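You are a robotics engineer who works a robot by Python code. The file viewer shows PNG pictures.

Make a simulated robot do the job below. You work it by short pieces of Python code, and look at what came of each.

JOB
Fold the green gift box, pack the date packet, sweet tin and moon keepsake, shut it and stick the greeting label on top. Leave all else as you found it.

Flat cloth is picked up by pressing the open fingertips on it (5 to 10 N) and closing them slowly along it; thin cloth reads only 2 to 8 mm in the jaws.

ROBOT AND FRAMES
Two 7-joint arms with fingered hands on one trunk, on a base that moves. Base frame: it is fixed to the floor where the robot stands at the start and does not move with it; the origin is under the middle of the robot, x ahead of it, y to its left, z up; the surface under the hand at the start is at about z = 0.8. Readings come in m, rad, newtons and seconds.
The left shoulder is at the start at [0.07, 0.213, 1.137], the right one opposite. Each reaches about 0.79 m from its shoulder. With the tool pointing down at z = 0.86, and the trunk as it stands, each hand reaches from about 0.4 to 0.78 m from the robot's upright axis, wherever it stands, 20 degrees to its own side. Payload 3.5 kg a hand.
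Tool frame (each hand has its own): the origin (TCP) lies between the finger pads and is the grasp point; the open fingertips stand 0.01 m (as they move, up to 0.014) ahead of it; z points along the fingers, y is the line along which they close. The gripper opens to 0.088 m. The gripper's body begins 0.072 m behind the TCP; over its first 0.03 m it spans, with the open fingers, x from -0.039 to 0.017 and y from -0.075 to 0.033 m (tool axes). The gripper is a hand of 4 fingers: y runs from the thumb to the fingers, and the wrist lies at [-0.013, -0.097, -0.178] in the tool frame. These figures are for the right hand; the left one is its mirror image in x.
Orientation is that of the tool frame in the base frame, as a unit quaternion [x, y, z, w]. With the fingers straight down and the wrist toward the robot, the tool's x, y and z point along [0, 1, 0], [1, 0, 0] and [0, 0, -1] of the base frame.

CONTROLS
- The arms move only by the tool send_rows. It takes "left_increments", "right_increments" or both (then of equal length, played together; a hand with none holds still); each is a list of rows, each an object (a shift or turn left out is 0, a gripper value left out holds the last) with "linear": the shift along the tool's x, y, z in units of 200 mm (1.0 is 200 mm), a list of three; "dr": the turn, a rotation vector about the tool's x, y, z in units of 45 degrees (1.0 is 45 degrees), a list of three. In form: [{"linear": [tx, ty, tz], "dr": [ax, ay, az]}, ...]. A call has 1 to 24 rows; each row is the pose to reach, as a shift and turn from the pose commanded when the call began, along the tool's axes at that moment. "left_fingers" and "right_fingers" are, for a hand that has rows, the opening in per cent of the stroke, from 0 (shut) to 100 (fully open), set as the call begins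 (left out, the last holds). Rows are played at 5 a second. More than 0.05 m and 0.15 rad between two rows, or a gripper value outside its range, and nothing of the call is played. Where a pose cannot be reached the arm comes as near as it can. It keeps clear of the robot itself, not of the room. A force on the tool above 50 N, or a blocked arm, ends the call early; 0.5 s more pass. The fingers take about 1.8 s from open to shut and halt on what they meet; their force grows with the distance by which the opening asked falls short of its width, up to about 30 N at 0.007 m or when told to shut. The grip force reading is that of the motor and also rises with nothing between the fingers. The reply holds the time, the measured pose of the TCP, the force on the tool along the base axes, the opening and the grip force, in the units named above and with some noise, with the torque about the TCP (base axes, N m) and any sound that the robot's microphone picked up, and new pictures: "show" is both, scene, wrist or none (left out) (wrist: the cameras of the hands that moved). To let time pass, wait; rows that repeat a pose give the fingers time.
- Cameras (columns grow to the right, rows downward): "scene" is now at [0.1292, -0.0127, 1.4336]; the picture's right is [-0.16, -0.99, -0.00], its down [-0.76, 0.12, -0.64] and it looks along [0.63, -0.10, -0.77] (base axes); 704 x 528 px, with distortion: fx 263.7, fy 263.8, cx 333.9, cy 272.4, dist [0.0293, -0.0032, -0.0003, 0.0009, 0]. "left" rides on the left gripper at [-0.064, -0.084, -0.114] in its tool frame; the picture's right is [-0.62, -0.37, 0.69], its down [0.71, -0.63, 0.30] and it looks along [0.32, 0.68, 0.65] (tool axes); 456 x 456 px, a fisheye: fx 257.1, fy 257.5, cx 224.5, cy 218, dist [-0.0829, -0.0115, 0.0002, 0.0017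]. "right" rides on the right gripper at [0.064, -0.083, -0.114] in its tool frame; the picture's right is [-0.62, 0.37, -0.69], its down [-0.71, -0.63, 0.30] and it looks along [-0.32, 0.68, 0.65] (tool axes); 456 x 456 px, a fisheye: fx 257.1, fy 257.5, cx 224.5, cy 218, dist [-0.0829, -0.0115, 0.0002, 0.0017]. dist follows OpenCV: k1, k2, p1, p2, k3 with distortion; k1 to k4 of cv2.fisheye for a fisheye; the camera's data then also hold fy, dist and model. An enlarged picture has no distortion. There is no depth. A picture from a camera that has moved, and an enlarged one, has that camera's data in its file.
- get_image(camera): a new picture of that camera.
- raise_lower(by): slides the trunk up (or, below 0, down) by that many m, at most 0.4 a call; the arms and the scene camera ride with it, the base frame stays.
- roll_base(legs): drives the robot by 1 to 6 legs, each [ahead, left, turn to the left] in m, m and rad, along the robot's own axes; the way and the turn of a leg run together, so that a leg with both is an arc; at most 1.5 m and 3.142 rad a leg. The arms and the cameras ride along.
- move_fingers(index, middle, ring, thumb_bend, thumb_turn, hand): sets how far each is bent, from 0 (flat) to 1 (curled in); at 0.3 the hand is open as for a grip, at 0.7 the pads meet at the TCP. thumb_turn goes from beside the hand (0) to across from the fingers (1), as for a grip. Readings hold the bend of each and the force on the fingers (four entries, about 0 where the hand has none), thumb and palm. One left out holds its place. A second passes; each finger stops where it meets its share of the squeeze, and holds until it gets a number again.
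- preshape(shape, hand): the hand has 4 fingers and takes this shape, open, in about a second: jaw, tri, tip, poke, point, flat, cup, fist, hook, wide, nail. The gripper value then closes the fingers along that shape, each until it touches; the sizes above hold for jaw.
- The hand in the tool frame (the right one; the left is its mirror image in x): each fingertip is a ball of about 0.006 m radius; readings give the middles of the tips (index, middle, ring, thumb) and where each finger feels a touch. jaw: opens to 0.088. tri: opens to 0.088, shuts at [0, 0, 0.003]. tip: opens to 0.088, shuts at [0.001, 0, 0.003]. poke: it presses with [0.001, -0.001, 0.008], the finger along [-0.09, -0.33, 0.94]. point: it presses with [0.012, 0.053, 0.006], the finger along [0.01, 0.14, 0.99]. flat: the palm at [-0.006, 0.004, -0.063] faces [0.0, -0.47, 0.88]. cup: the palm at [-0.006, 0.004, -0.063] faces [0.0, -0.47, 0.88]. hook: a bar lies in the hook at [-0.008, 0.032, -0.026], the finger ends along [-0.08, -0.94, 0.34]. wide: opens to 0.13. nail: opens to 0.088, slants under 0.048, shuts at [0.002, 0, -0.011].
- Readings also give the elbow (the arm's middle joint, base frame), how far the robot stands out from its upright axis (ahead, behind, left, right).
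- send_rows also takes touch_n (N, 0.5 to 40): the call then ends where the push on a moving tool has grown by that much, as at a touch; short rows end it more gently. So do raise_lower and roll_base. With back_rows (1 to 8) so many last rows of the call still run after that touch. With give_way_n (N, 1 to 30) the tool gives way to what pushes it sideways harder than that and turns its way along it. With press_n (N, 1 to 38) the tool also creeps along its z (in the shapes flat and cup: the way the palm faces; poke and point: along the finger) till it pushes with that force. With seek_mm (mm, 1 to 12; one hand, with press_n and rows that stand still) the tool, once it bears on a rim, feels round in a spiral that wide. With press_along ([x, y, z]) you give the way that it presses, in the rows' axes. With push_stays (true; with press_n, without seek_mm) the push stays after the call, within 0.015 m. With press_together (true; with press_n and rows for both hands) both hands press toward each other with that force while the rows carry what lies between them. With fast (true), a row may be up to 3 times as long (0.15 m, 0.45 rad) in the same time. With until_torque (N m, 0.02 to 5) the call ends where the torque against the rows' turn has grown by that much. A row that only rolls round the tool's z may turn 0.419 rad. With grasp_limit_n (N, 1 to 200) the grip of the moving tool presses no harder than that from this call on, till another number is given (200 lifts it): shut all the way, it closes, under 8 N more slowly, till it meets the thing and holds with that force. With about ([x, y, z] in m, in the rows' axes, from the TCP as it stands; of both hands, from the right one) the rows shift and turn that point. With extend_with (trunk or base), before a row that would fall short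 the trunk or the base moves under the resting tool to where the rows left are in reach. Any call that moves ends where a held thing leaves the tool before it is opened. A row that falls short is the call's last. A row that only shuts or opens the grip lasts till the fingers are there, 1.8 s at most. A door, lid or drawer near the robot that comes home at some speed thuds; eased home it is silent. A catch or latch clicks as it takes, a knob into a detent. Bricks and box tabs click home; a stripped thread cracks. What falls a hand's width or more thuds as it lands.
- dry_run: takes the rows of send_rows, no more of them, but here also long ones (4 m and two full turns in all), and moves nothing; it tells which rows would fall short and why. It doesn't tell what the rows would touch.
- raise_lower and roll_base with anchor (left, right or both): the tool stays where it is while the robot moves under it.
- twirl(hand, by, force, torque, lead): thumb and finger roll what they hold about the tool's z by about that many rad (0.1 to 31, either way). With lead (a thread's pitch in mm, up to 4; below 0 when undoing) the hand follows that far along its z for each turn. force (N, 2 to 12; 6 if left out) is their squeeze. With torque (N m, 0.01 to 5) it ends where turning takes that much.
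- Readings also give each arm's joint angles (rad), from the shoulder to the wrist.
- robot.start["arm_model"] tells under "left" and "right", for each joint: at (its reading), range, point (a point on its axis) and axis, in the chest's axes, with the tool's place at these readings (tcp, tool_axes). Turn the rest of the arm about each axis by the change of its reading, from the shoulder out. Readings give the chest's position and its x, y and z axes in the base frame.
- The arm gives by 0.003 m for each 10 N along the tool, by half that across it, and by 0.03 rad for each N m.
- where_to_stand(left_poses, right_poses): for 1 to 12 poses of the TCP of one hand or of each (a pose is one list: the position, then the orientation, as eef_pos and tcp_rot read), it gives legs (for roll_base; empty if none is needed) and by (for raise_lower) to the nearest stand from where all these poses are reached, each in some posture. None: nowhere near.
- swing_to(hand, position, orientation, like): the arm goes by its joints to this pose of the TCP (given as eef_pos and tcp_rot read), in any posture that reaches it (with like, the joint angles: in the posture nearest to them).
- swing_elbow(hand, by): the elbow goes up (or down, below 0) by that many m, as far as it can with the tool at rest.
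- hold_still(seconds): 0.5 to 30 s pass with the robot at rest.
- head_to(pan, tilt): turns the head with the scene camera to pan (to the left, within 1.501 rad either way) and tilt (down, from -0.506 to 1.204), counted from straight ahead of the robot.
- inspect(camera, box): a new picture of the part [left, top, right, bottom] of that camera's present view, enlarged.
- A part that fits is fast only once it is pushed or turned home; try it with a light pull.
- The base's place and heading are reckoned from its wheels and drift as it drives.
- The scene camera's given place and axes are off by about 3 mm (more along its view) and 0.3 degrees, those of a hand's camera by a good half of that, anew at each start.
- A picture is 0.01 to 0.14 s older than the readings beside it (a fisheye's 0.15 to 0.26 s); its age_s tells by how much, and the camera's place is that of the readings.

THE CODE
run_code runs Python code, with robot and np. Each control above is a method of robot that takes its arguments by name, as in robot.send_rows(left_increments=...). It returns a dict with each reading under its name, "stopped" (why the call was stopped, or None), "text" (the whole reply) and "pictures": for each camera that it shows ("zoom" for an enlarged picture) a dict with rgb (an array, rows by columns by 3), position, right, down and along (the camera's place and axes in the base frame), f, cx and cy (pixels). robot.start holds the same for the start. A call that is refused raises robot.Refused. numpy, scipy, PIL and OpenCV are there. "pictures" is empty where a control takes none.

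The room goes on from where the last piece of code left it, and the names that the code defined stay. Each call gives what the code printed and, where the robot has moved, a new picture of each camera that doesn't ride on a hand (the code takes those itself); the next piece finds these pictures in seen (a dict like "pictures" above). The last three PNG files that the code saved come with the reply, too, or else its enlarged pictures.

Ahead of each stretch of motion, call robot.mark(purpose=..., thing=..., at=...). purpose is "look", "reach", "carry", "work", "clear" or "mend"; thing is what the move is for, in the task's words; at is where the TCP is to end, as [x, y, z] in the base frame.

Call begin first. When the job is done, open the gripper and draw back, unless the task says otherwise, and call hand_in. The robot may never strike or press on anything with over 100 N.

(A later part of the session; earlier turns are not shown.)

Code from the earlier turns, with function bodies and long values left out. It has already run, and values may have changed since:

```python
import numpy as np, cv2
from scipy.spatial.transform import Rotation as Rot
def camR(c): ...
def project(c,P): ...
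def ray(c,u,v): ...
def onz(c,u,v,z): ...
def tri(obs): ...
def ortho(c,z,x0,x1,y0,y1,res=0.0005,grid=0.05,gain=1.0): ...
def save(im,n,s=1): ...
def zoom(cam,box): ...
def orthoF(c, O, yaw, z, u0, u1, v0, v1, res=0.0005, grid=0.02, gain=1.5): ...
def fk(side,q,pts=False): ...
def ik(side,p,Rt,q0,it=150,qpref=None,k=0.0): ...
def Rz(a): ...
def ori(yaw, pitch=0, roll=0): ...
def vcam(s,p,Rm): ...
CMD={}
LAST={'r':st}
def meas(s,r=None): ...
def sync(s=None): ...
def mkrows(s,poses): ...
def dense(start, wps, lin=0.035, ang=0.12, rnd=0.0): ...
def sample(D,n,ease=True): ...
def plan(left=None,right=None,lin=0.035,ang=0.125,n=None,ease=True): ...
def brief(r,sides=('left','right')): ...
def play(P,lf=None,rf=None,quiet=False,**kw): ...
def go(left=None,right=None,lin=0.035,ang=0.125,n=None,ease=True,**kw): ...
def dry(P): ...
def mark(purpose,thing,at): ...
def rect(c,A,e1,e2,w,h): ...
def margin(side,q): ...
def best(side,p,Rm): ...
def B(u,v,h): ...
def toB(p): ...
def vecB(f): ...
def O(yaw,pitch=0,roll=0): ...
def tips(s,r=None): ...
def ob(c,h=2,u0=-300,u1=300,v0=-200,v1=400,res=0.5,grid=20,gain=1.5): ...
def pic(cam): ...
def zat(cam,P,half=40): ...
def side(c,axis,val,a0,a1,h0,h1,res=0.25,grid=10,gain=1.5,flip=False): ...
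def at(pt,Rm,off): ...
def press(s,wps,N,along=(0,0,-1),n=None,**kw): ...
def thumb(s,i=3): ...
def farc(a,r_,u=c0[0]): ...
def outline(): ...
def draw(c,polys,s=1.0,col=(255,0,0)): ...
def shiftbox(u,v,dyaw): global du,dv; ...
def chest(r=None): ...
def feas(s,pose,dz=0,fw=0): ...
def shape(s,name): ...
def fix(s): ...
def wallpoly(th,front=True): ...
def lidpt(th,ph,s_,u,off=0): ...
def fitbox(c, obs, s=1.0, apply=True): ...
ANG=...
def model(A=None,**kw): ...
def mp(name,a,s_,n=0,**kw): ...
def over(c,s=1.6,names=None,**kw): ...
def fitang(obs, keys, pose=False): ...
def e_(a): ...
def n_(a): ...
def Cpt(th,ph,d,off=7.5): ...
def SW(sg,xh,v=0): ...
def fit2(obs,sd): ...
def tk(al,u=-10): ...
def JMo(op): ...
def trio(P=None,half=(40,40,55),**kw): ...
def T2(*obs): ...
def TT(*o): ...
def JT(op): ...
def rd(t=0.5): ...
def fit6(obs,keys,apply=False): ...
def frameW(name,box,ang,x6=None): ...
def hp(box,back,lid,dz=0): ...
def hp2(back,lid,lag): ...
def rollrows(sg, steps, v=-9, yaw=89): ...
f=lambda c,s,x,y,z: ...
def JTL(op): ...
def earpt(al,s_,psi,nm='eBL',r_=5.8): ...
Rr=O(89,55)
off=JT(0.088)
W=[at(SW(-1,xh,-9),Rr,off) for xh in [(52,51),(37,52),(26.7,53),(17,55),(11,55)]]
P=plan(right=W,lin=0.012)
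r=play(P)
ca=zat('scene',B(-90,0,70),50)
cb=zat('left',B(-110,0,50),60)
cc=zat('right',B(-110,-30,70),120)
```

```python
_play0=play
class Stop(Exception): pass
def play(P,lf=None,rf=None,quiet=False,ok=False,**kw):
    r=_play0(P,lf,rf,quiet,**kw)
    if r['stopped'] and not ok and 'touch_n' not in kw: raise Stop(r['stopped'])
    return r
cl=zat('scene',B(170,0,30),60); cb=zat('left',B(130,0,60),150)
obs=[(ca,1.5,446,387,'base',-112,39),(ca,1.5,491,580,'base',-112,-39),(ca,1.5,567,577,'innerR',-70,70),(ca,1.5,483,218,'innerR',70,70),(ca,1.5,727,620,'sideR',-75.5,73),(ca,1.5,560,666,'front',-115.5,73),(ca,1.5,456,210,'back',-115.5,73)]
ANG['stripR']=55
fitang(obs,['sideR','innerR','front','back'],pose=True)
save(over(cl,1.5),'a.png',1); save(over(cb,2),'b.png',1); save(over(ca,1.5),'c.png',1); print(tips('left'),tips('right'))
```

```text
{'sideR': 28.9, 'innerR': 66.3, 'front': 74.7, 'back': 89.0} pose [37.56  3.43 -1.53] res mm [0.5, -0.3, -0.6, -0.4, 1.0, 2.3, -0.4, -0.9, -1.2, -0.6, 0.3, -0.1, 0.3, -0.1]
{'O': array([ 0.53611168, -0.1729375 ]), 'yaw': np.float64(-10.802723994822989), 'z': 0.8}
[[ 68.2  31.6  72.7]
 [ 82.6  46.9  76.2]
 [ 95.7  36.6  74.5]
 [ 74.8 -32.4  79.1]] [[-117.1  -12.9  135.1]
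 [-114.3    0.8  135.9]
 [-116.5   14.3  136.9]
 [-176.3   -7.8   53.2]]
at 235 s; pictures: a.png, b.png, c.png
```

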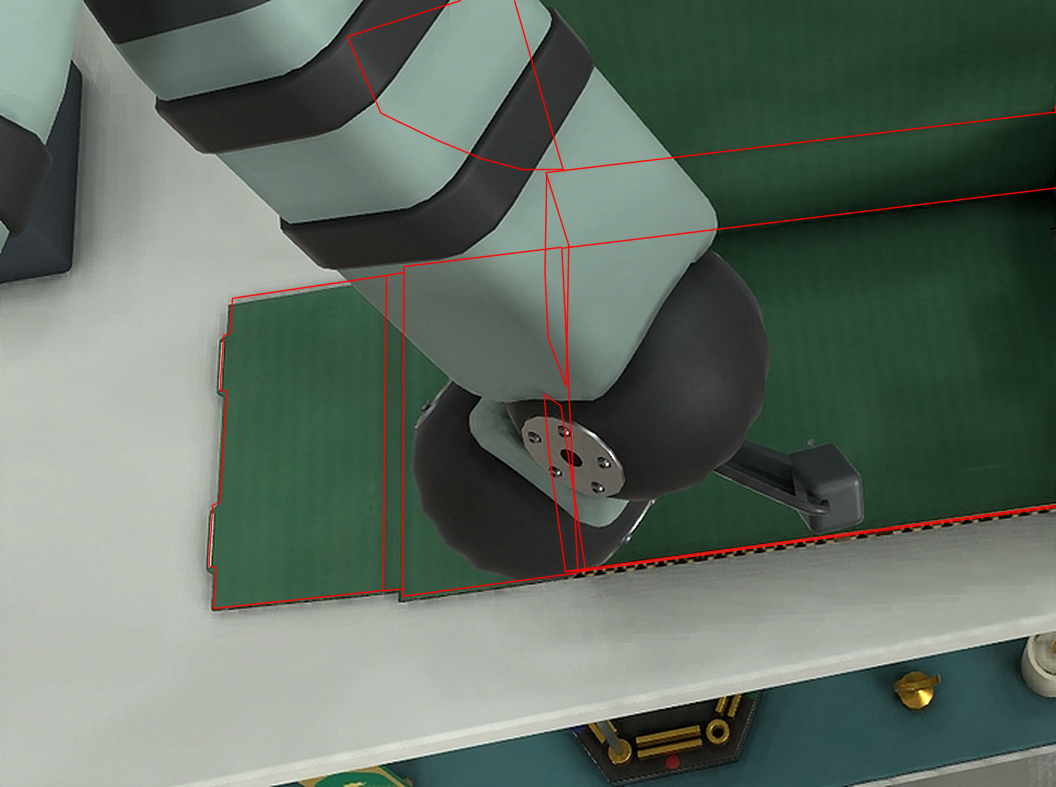

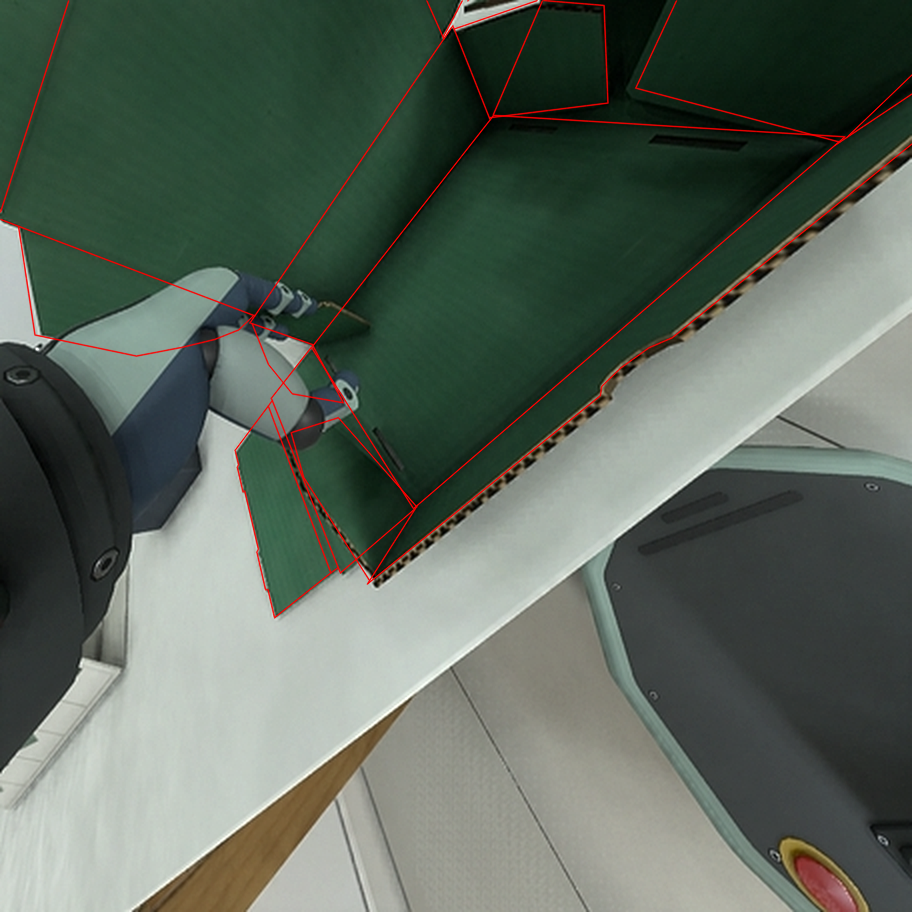

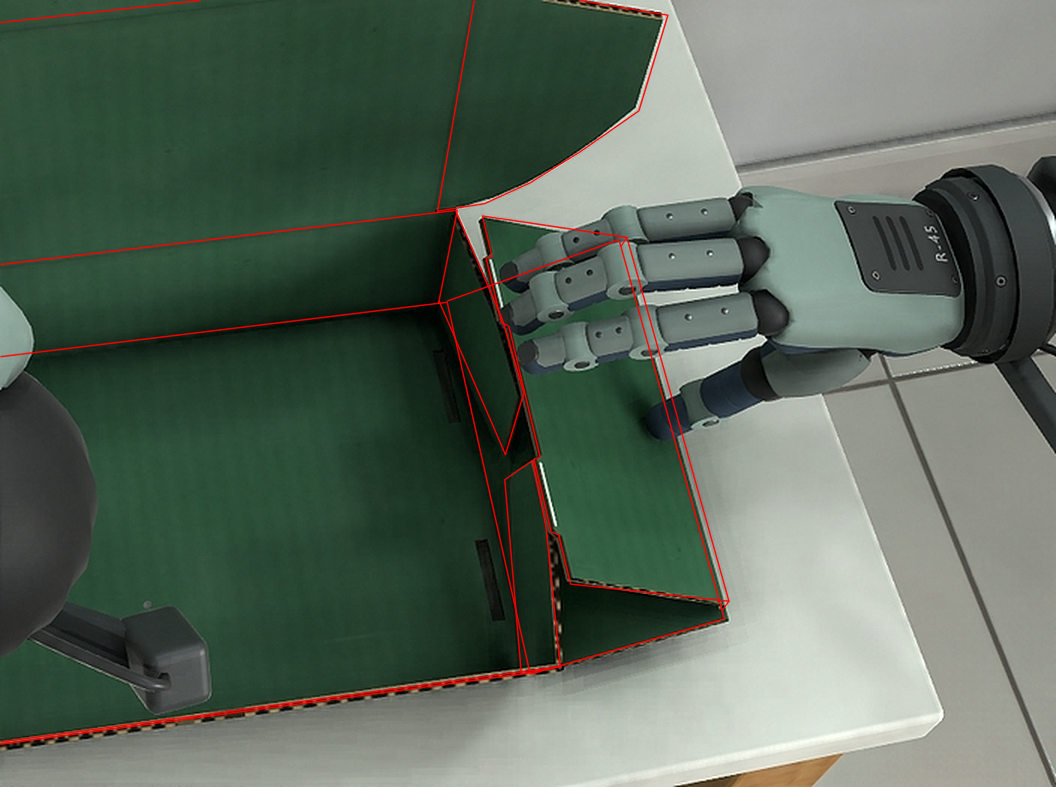

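```python
fix('right'); off=JT(0.088)
sync('left'); pL,RL=CMD['left']; tipo=np.array(LAST['r']['left_fingertips'][1]); h0=tips('left')[1][2]
WR=[at(B(-196,-18,68),O(87,55),off),at(B(-190,-108,64),O(72,52),off),at(B(-150,-122,60),O(66,50),off),at(B(-102,-112,58),O(64,50),off)]
PR=plan(right=WR,lin=0.03); n=len(PR['right'])
Rend=O(2,-8)
rv=Rot.from_matrix(RL.T@Rend).as_rotvec()
rows=[]
for i in range(n):
    t=np.clip((i+1-2)/(n-2),0,1); t=t*t*(3-2*t); psi=np.radians(138+(88-138)*t); rad=44.1+(42.3-44.1)*t
    rows.append(at(B(115.5+rad*np.cos(psi),76.3-rad*np.sin(psi),h0),RL@Rot.from_rotvec(rv*t).as_matrix(),tipo))
print(n,(rows[0][0]-pL)*1000)
d0=rows[0][0]-pL; rows=[(p-d0,Rm) for p,Rm in rows]
P={'left':rows,'right':PR['right']}; dry(P)
mark('mend','green gift box: front wall and left back ear',WR[-1][0])
r=play(P); print(tips('left'),tips('right'))
r=robot.move_fingers(thumb_bend=0.25,hand='left'); LAST['r']=r; brief(r,['left']); print(tips('left'),r['left_bend'],r['left_fingertips'])
ANG.update(sideR=44,innerR=35,stripR=45,eBL=88,eFL=80)
ca=zat('scene',B(-60,-20,60),60); save(over(ca,1.5),'a.png',1); cb=zat('left',B(115,-20,70),140); save(over(cb,2),'b.png',1); cc=zat('right',B(110,-30,70),60); save(over(cc,2),'c.png',1)
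```

```text
9 [-0.11117897  0.14463401 -0.04672136]
every row is in reach
left fingertips at the last pose, as now bent (base frame): [[0.573, -0.076, 0.868], [0.59, -0.064, 0.87], [0.579, -0.049, 0.87], [0.51, -0.066, 0.885]]
right fingertips at the last pose, as now bent (base frame): [[0.442, -0.193, 0.935], [0.454, -0.2, 0.935], [0.464, -0.21, 0.937], [0.407, -0.245, 0.862]]
t 239.9 stopped: None
  left p [ 0.5255 -0.064   0.8772] err mm [-3.1  1.3 -6.4] deg 1.2 F [-0.3, 0.2, -0.2] open 0.05 ff [0.0, 0.2, 0.0, 0.1, 0.0, 0.0] q [1.83, 0.05, 0.68, 2.21, 0.98, 0.65, 0.65]
  right p [ 0.4251 -0.2218  0.899 ] err mm [-0.1  5.5  1.3] deg 0.5 F [-0.4, -0.1, 0.7] open 0.0806 ff [0.1, 0.0, 0.0, 0.0, 0.1, 0.0] q [1.13, 0.92, 0.63, 1.9, -0.89, -0.42, -2.24]
  * left joints allow a turn about the tool's z of [0.175, -3.491]
  * right joints allow a turn about the tool's z of [2.094, -1.571]
[[101.2  16.8  67.3]
 [114.2  25.5  66.9]
 [129.2  18.8  68.7]
 [100.4 -45.8  83.5]] [[ -37.6  -89.6  135.4]
 [ -41.1  -76.   136. ]
 [ -48.9  -64.8  137.1]
 [ -96.9 -113.3   59.9]]
t 241.0 stopped: None
  left p [ 0.5254 -0.0641  0.8771] err mm [-3.2  1.2 -6.5] deg 1.2 F [-0.5, -0.1, -0.4] open 0.0865 ff [0.1, 0.1, 0.0, 0.0, 0.1, 0.0] q [1.83, 0.04, 0.68, 2.21, 0.98, 0.65, 0.65]
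  * left_mean force [0.16, 0.11, 0.17]
  * right_mean force [-0.03, -0.09, 0.04]
[[101.1  16.8  67.2]
 [114.1  25.4  66.8]
 [129.1  18.8  68.6]
 [104.5 -83.2  86.4]] [0.3, 0.26, 0.3, 0.28, 0.98] [[-0.0053, 0.0485, 0.0022], [0.0074, 0.0575, 0.0012], [0.0226, 0.0511, 0.0004], [0.0012, -0.0531, -0.0009]]
at 243 s; pictures: scene, a.png, b.png, c.png
```

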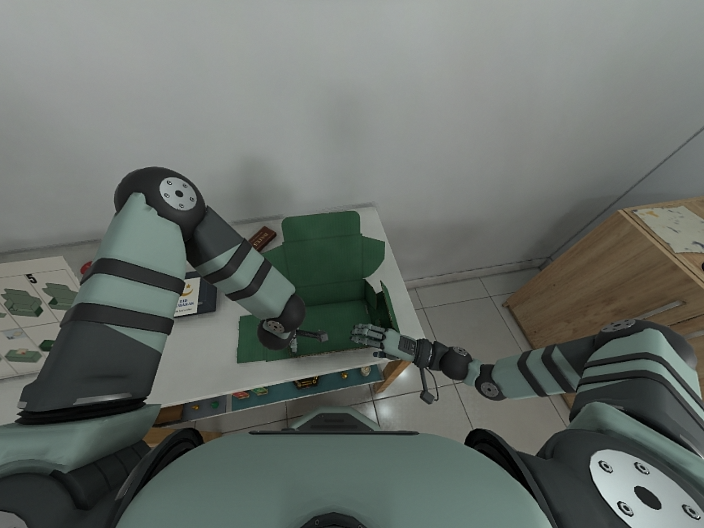

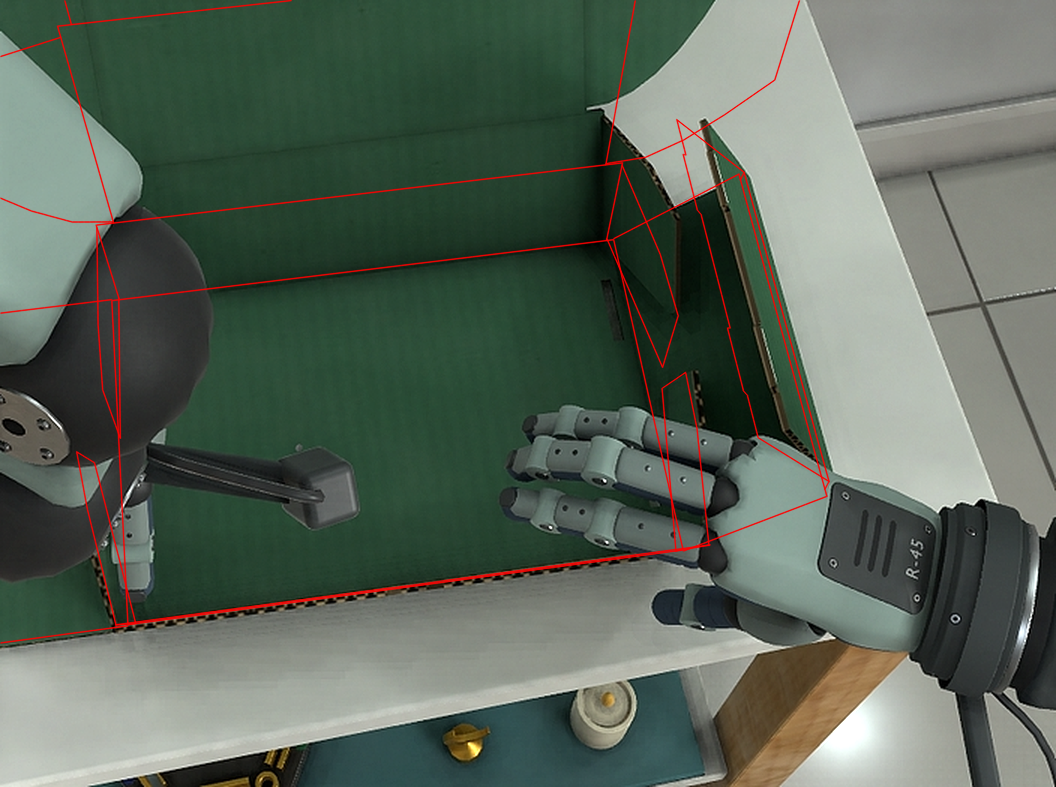

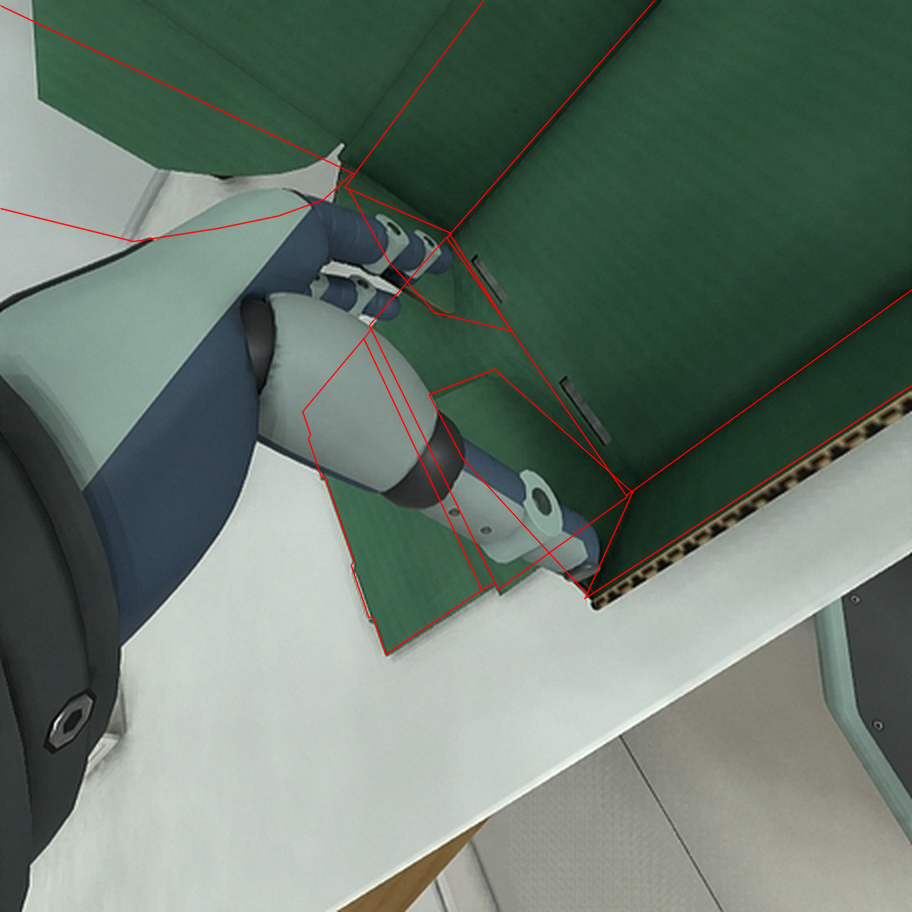

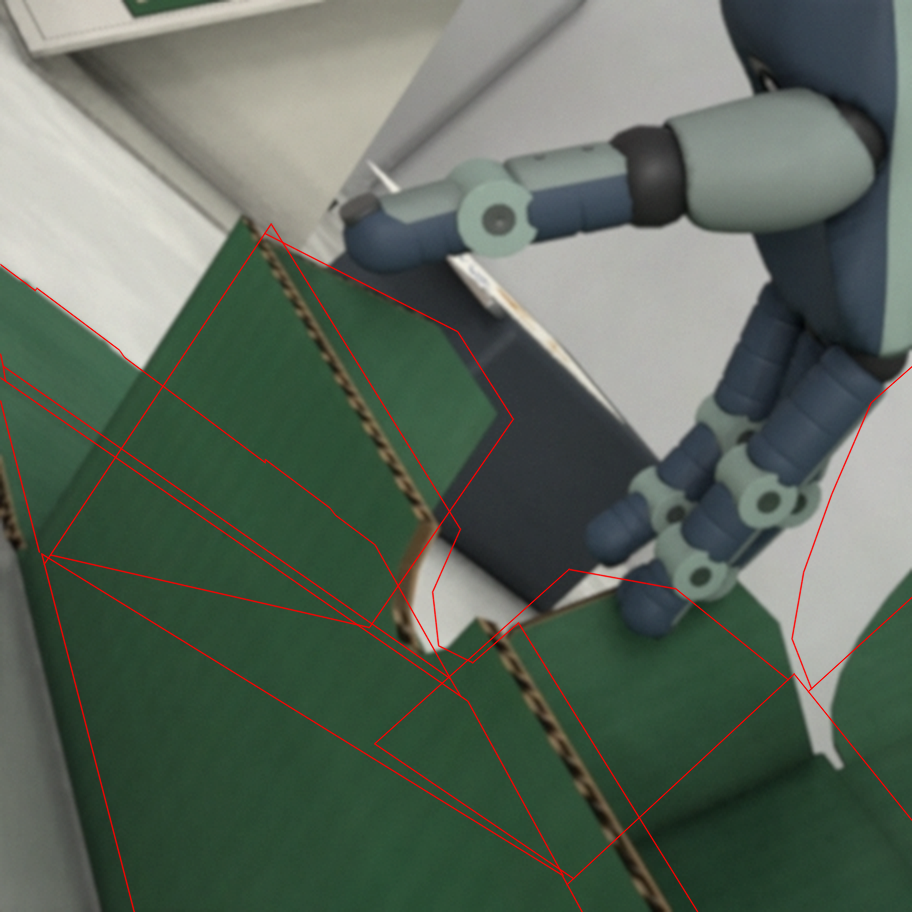

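```python
sync('left'); p,Rm=CMD['left']
W=[(p+np.array([0,0,0.028]),Rm),(p+np.array([0,0,0.036])+(B(2,30,0)-B(0,0,0)),O(1,-13))]
mark('mend','green gift box: left back ear',W[-1][0])
r=go(left=W,n=5)
r=robot.move_fingers(index=0.13,middle=0.14,ring=0.12,thumb_bend=0.3,hand='left'); LAST['r']=r; print(r['left_bend'],r['left_fingertips'],tips('left'))
ANG.update(back=62,eBL=82)
ca=zat('scene',B(-40,0,40),70); save(over(ca,1.5),'a.png',1)
cb2=zat('left',B(118,45,60),60); cc2=zat('right',B(120,55,60),35)
save(over(cb2,2),'b.png',1); save(over(cc2,2,names=['eBL','back']),'c.png',1)
```

```text
t 244.6 stopped: None
  left p [ 0.5548 -0.0685  0.9149] err mm [-0.4 -0.7  1.8] deg 0.2 F [0.1, 0.5, 1.1] open 0.0875 ff [0.0, 0.0, 0.0, 0.0, 0.0, 0.0] q [1.97, 0.2, 0.71, 2.18, 0.88, 0.45, 0.4]
  * left joints allow a turn about the tool's z of [3.84, -3.665]
[0.16, 0.14, 0.12, 0.34, 1.0] [[-0.0069, 0.0656, -0.0057], [0.0097, 0.0717, -0.0029], [0.0253, 0.0703, -0.0105], [-0.0001, -0.052, 0.0009]] [[100.7  64.2 105. ]
 [117.4  69.2 100.8]
 [133.   69.3 108.6]
 [105.3 -51.9 125.4]]
at 248 s; pictures: scene, a.png, b.png, c.png
```

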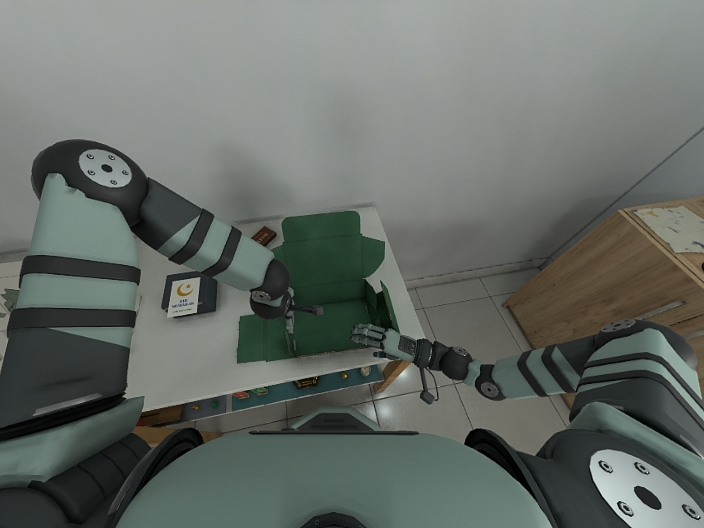

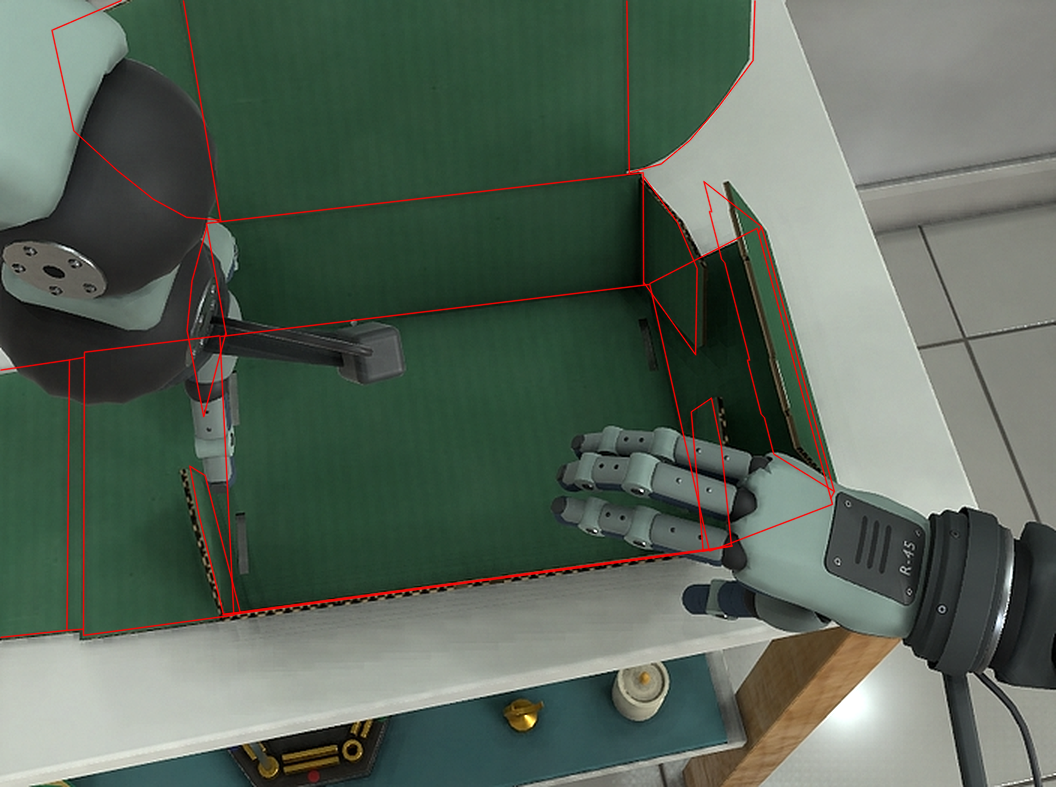

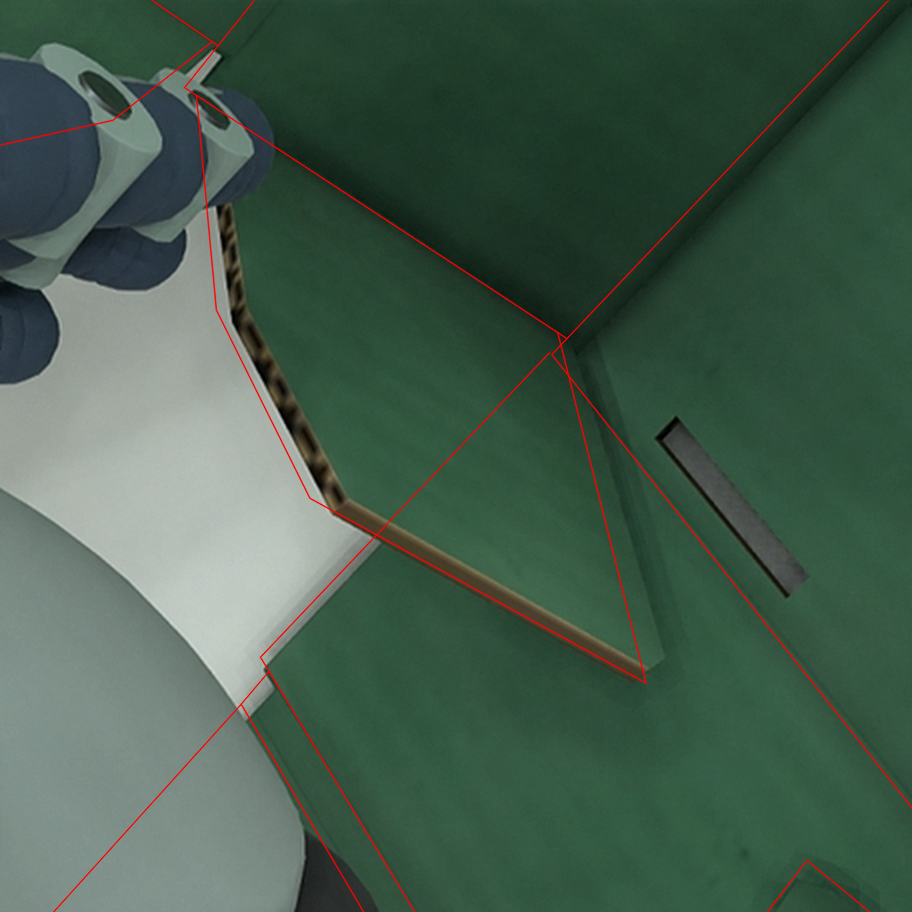

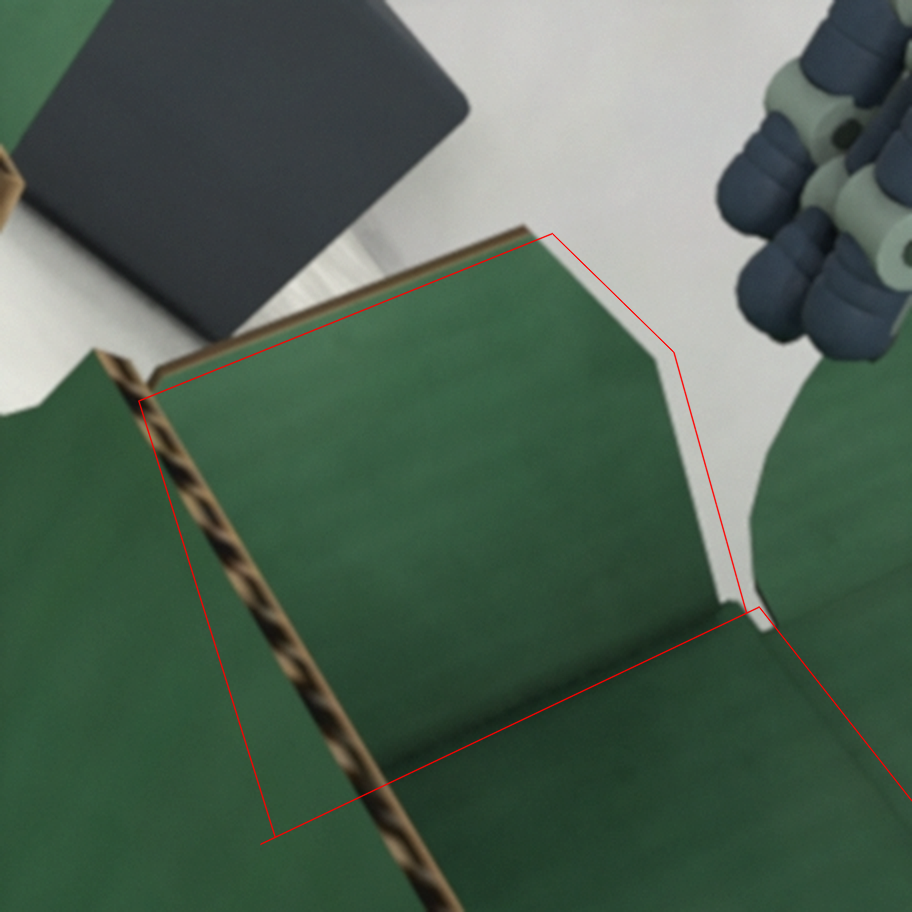

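```python
obs=[(cb2,2,732,507,'base',112,39),(cb2,2,266,667,'sideL',75.5,73),(ca,1.5,243,543,'base',112,-39),(ca,1.5,648,345,'base',-112,39),(ca,1.5,80,638,'sideL',-75.5,73),(ca,1.5,222,617,'front',115.5,73),(ca,1.5,640,172,'back',-115.5,73),(ca,1.5,183,469,'eFL',56,69),(ca,1.5,727,183,'innerR',70,70),(ca,1.5,763,229,'sideR',75.5,73)]
fitang(obs,['front','back','eFL','sideR','innerR'],pose=True)
print(T2((cb2,2,239,318),(cc2,2,656,358)),T2((cb2,2,340,508),(cc2,2,526,229)))
r=robot.send_rows(left_increments=[{'linear':[0,0,0]}]) if False else rd(); print(r['left_bend'],r['left_fingertips'],tips('left'),tips('right'))
print(mp('innerR',0,70),mp('sideR',0,73))
```

```text
{'front': 74.9, 'back': 61.3, 'eFL': 78.0, 'sideR': 37.5, 'innerR': 35.5} pose [ 0.64 -0.71  0.29] res mm [-1.0, -0.0, -0.8, 0.3, -0.1, -0.3, 0.2, -0.0, 1.3, 0.3, 0.1, -0.3, 0.1, -0.0, 0.2, 0.5, -0.3, -0.9, -0.1, 1.8]
{'O': array([ 0.53553582, -0.17217142]), 'yaw': np.float64(-10.517463859640017), 'z': 0.8}
(array([120.1,  67.2,  80.9]), [0.0002, 0.0002]) (array([123.1,  38.9,  81.3]), [0.0008, 0.0008])
[0.13, 0.14, 0.12, 0.33, 1.0] [[-0.0073, 0.0672, -0.0065], [0.0097, 0.0717, -0.0029], [0.0253, 0.0703, -0.0105], [-0.0001, -0.052, 0.0009]] [[ 99.3  67.3 105.4]
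 [116.4  70.6 100.8]
 [132.   70.8 108.6]
 [104.9 -50.5 125.4]] [[ -37.7  -89.2  135.2]
 [ -41.2  -75.6  135.8]
 [ -49.1  -64.5  136.9]
 [ -96.9 -113.2   59.7]]
[-145.09599398    0.          115.67747471] [-176.91479384    0.           45.93958432]
at 250 s; pictures: scene
```

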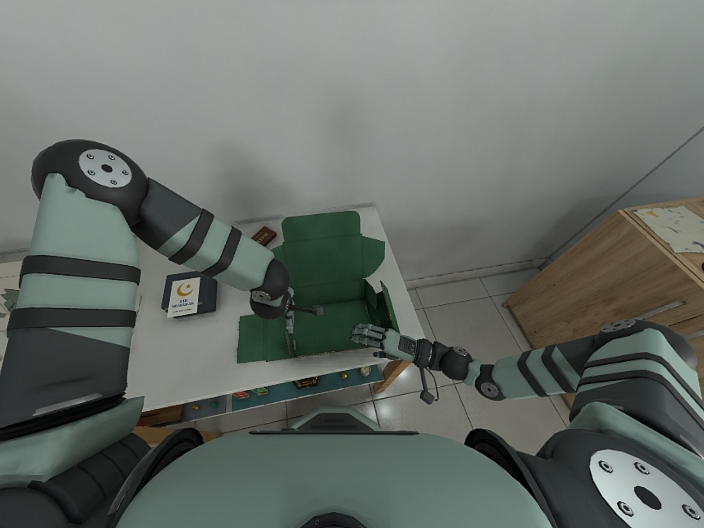

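```python
fix('left'); LM=np.array([0.0097,0.0717,-0.0029])
Rl=O(1,-8)
W=[at(B(119.4,78,96),O(1,-10),LM),at(B(119.4,79,87.5),Rl,LM)]
mark('reach','green gift box: left back ear',W[-1][0])
r=go(left=W,n=4); t_=tips('left'); print(t_)
du_=119.2-t_[1][0]; print('du',du_)
arc=[(119.4,78.5,84.5),(119.4,78,83.3),(119.3,76.5,83),(119.1,72,83.3),(118.9,67,83.3),(118.6,62,83),(118.3,56.6,82),(118,51.5,80.8),(117.8,46.6,79.2),(117.6,42,77.4),(117.4,39,75.8),(117.4,38.5,75.5)]
P={'left':[at(B(p[0]+du_,p[1],p[2]),Rl,LM) for p in arc]}; dry(P)
mark('work','green gift box: back wall',P['left'][-1][0])
r=play(P,press_n=6,press_along=(CMD['left'][1].T@np.array([0,0,-1.])).tolist(),push_stays=True); print(tips('left'))
ANG.update(back=90,eBL=87)
cb=zat('left',B(115,-20,70),150); save(over(cb,2),'b.png',1); cc=zat('right',B(110,-10,70),60); save(over(cc,2),'c.png',1)
ca=zat('scene',B(-40,0,40),70); save(over(ca,1.5),'a.png',1)
```

```text
t 251.5 stopped: None
  left p [ 0.5625 -0.0669  0.8932] err mm [-0.5  0.1 -1.4] deg 0.1 F [0.4, -0.1, 0.6] open 0.1038 ff [0.0, 0.0, 0.0, 0.0, 0.0, 0.1] q [1.9, 0.14, 0.67, 2.16, 0.9, 0.6, 0.46]
  * left joints allow a turn about the tool's z of [3.665, -3.665]
[[102.7  75.4  91.6]
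 [119.3  78.5  86. ]
 [134.9  78.   93.7]
 [107.5 -44.3  99.6]]
du -0.09999999999999432
every row is in reach
left fingertips at the last pose, as now bent (base frame): [[0.59, -0.079, 0.881], [0.596, -0.064, 0.875], [0.598, -0.048, 0.882], [0.474, -0.053, 0.888]]
t 254.7 stopped: None
  left p [ 0.5233 -0.061   0.8793] err mm [ 0.5  0.6 -3.3] deg 0.5 F [0.3, 1.4, 4.8] open 0.1034 ff [0.0, 4.4, 0.0, 0.0, 0.1, 0.0] q [1.83, 0.03, 0.66, 2.24, 1.0, 0.7, 0.7]
  * left_still pressing with 6
  * left_touch [None, [0.0079, 0.0788, -0.0022], None, None]
  * left joints allow a turn about the tool's z of [0.175, -3.491]
[[101.4  35.8  78.4]
 [116.6  44.4  75. ]
 [133.5  38.3  80.5]
 [106.1 -81.7  84.7]]
at 256 s; pictures: scene, b.png, c.png, a.png
```

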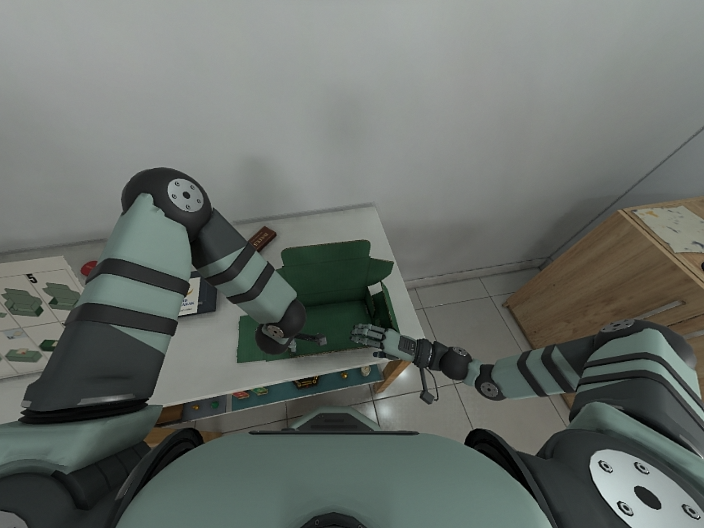

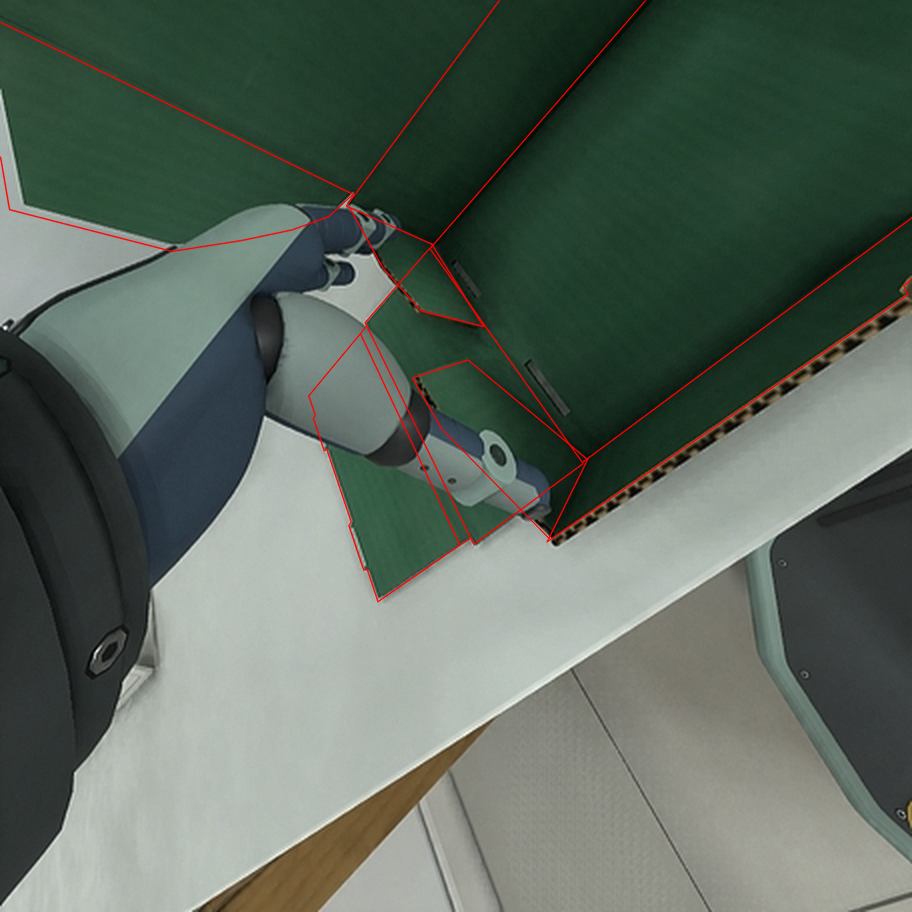

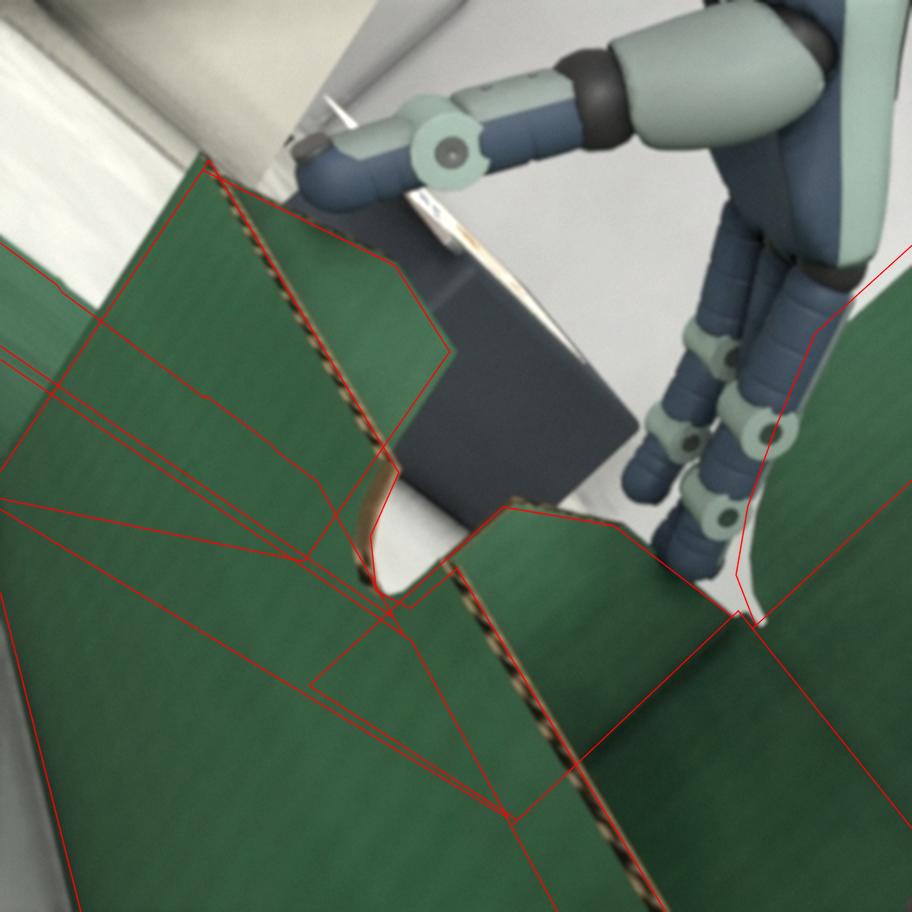

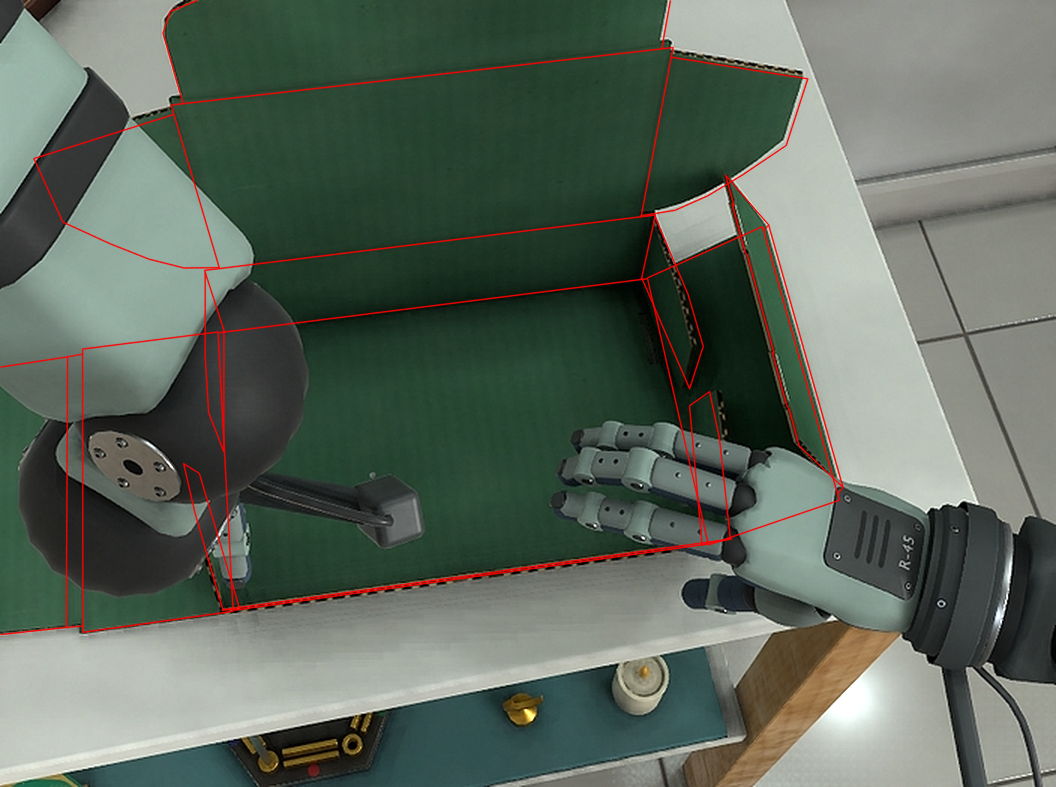

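```python
fix('right'); THr=np.array(LAST['r']['right_fingertips'][3]); print(THr)
Rr=O(62,36)
W=[at(B(-95,-110,78),O(63,43),THr),at(B(-92,-99.5,81),Rr,THr)]
mark('reach','green gift box: front wall',W[-1][0])
r=go(right=W,n=4); t_=tips('right'); print(t_)
d=np.array([-92,-99.5,81])-t_[3]; print(d)
pts=[(-92,-98.5,77),(-92,-98,75),(-92,-95,75.5),(-92,-90,76.6),(-92,-85,77.4),(-92,-80.5,77.8),(-92,-77,78)]
P={'right':[at(B(*(np.array(p)+d)),Rr,THr) for p in pts]}
mark('work','green gift box: front wall',P['right'][-1][0])
r=play(P); brief(r,['left']); print(tips('right'),tips('left'))
ANG.update(front=90)
cb=zat('left',B(115,-20,70),150); save(over(cb,2),'b.png',1); cc=zat('right',B(110,-10,70),60); save(over(cc,2),'c.png',1)
ca=zat('scene',B(-40,0,40),70); save(over(ca,1.5),'a.png',1)
```

```text
[-0.0003 -0.05    0.0012]
t 257.7 stopped: None
  right p [ 0.445  -0.2122  0.9117] err mm [-0.4  1.   0.3] deg 0.3 F [-0.3, 0.3, 0.4] open 0.0806 ff [0.0, 0.0, 0.0, 0.1, 0.0, 0.0] q [1.4, 0.92, 0.57, 2.12, -0.62, -0.08, -2.23]
  * left_still pressing with 6
  * left_touch [None, [0.0073, 0.0797, -0.0022], None, None]
  * right joints allow a turn about the tool's z of [1.396, -1.92]
[[ -18.   -66.8  139.1]
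 [ -21.9  -53.3  139.1]
 [ -29.8  -42.3  140.8]
 [ -91.1 -100.    81.3]]
[-0.9  0.5 -0.3]
t 259.7 stopped: None
  right p [ 0.4667 -0.2182  0.9128] err mm [-1.2  0.1  4.7] deg 0.3 F [-1.7, -0.7, 5.2] open 0.0796 ff [0.0, 0.0, 0.0, 0.0, 4.4, 0.0] q [1.4, 0.9, 0.62, 2.06, -0.59, -0.1, -2.16]
  * left_still pressing with 6
  * left_touch [None, [0.0077, 0.0808, -0.0026], None, None]
  * right_touch [None, None, None, [-0.0025, -0.0571, 0.005]]
  * right joints allow a turn about the tool's z of [1.571, -1.92]
t 259.7 stopped: None
  left p [ 0.5242 -0.0609  0.8789] err mm [ 0.9  0.1 -0.4] deg 0.4 F [-1.0, 0.8, 7.1] open 0.1034 ff [0.0, 6.4, 0.0, 0.1, 0.1, 0.1] q [1.82, 0.02, 0.66, 2.23, 1.01, 0.7, 0.7]
  * left_still pressing with 6
  * left_touch [None, [0.0077, 0.0808, -0.0026], None, None]
  * right_touch [None, None, None, [-0.0025, -0.0571, 0.005]]
  * right joints allow a turn about the tool's z of [1.571, -1.92]
[[-20.  -44.2 140.1]
 [-23.9 -30.7 140. ]
 [-31.8 -19.7 141.6]
 [-94.1 -78.6  81.9]] [[101.4  36.7  78.3]
 [117.   45.8  75.3]
 [133.6  39.3  80.5]
 [106.5 -80.9  84. ]]
at 261 s; pictures: scene, b.png, c.png, a.png
```

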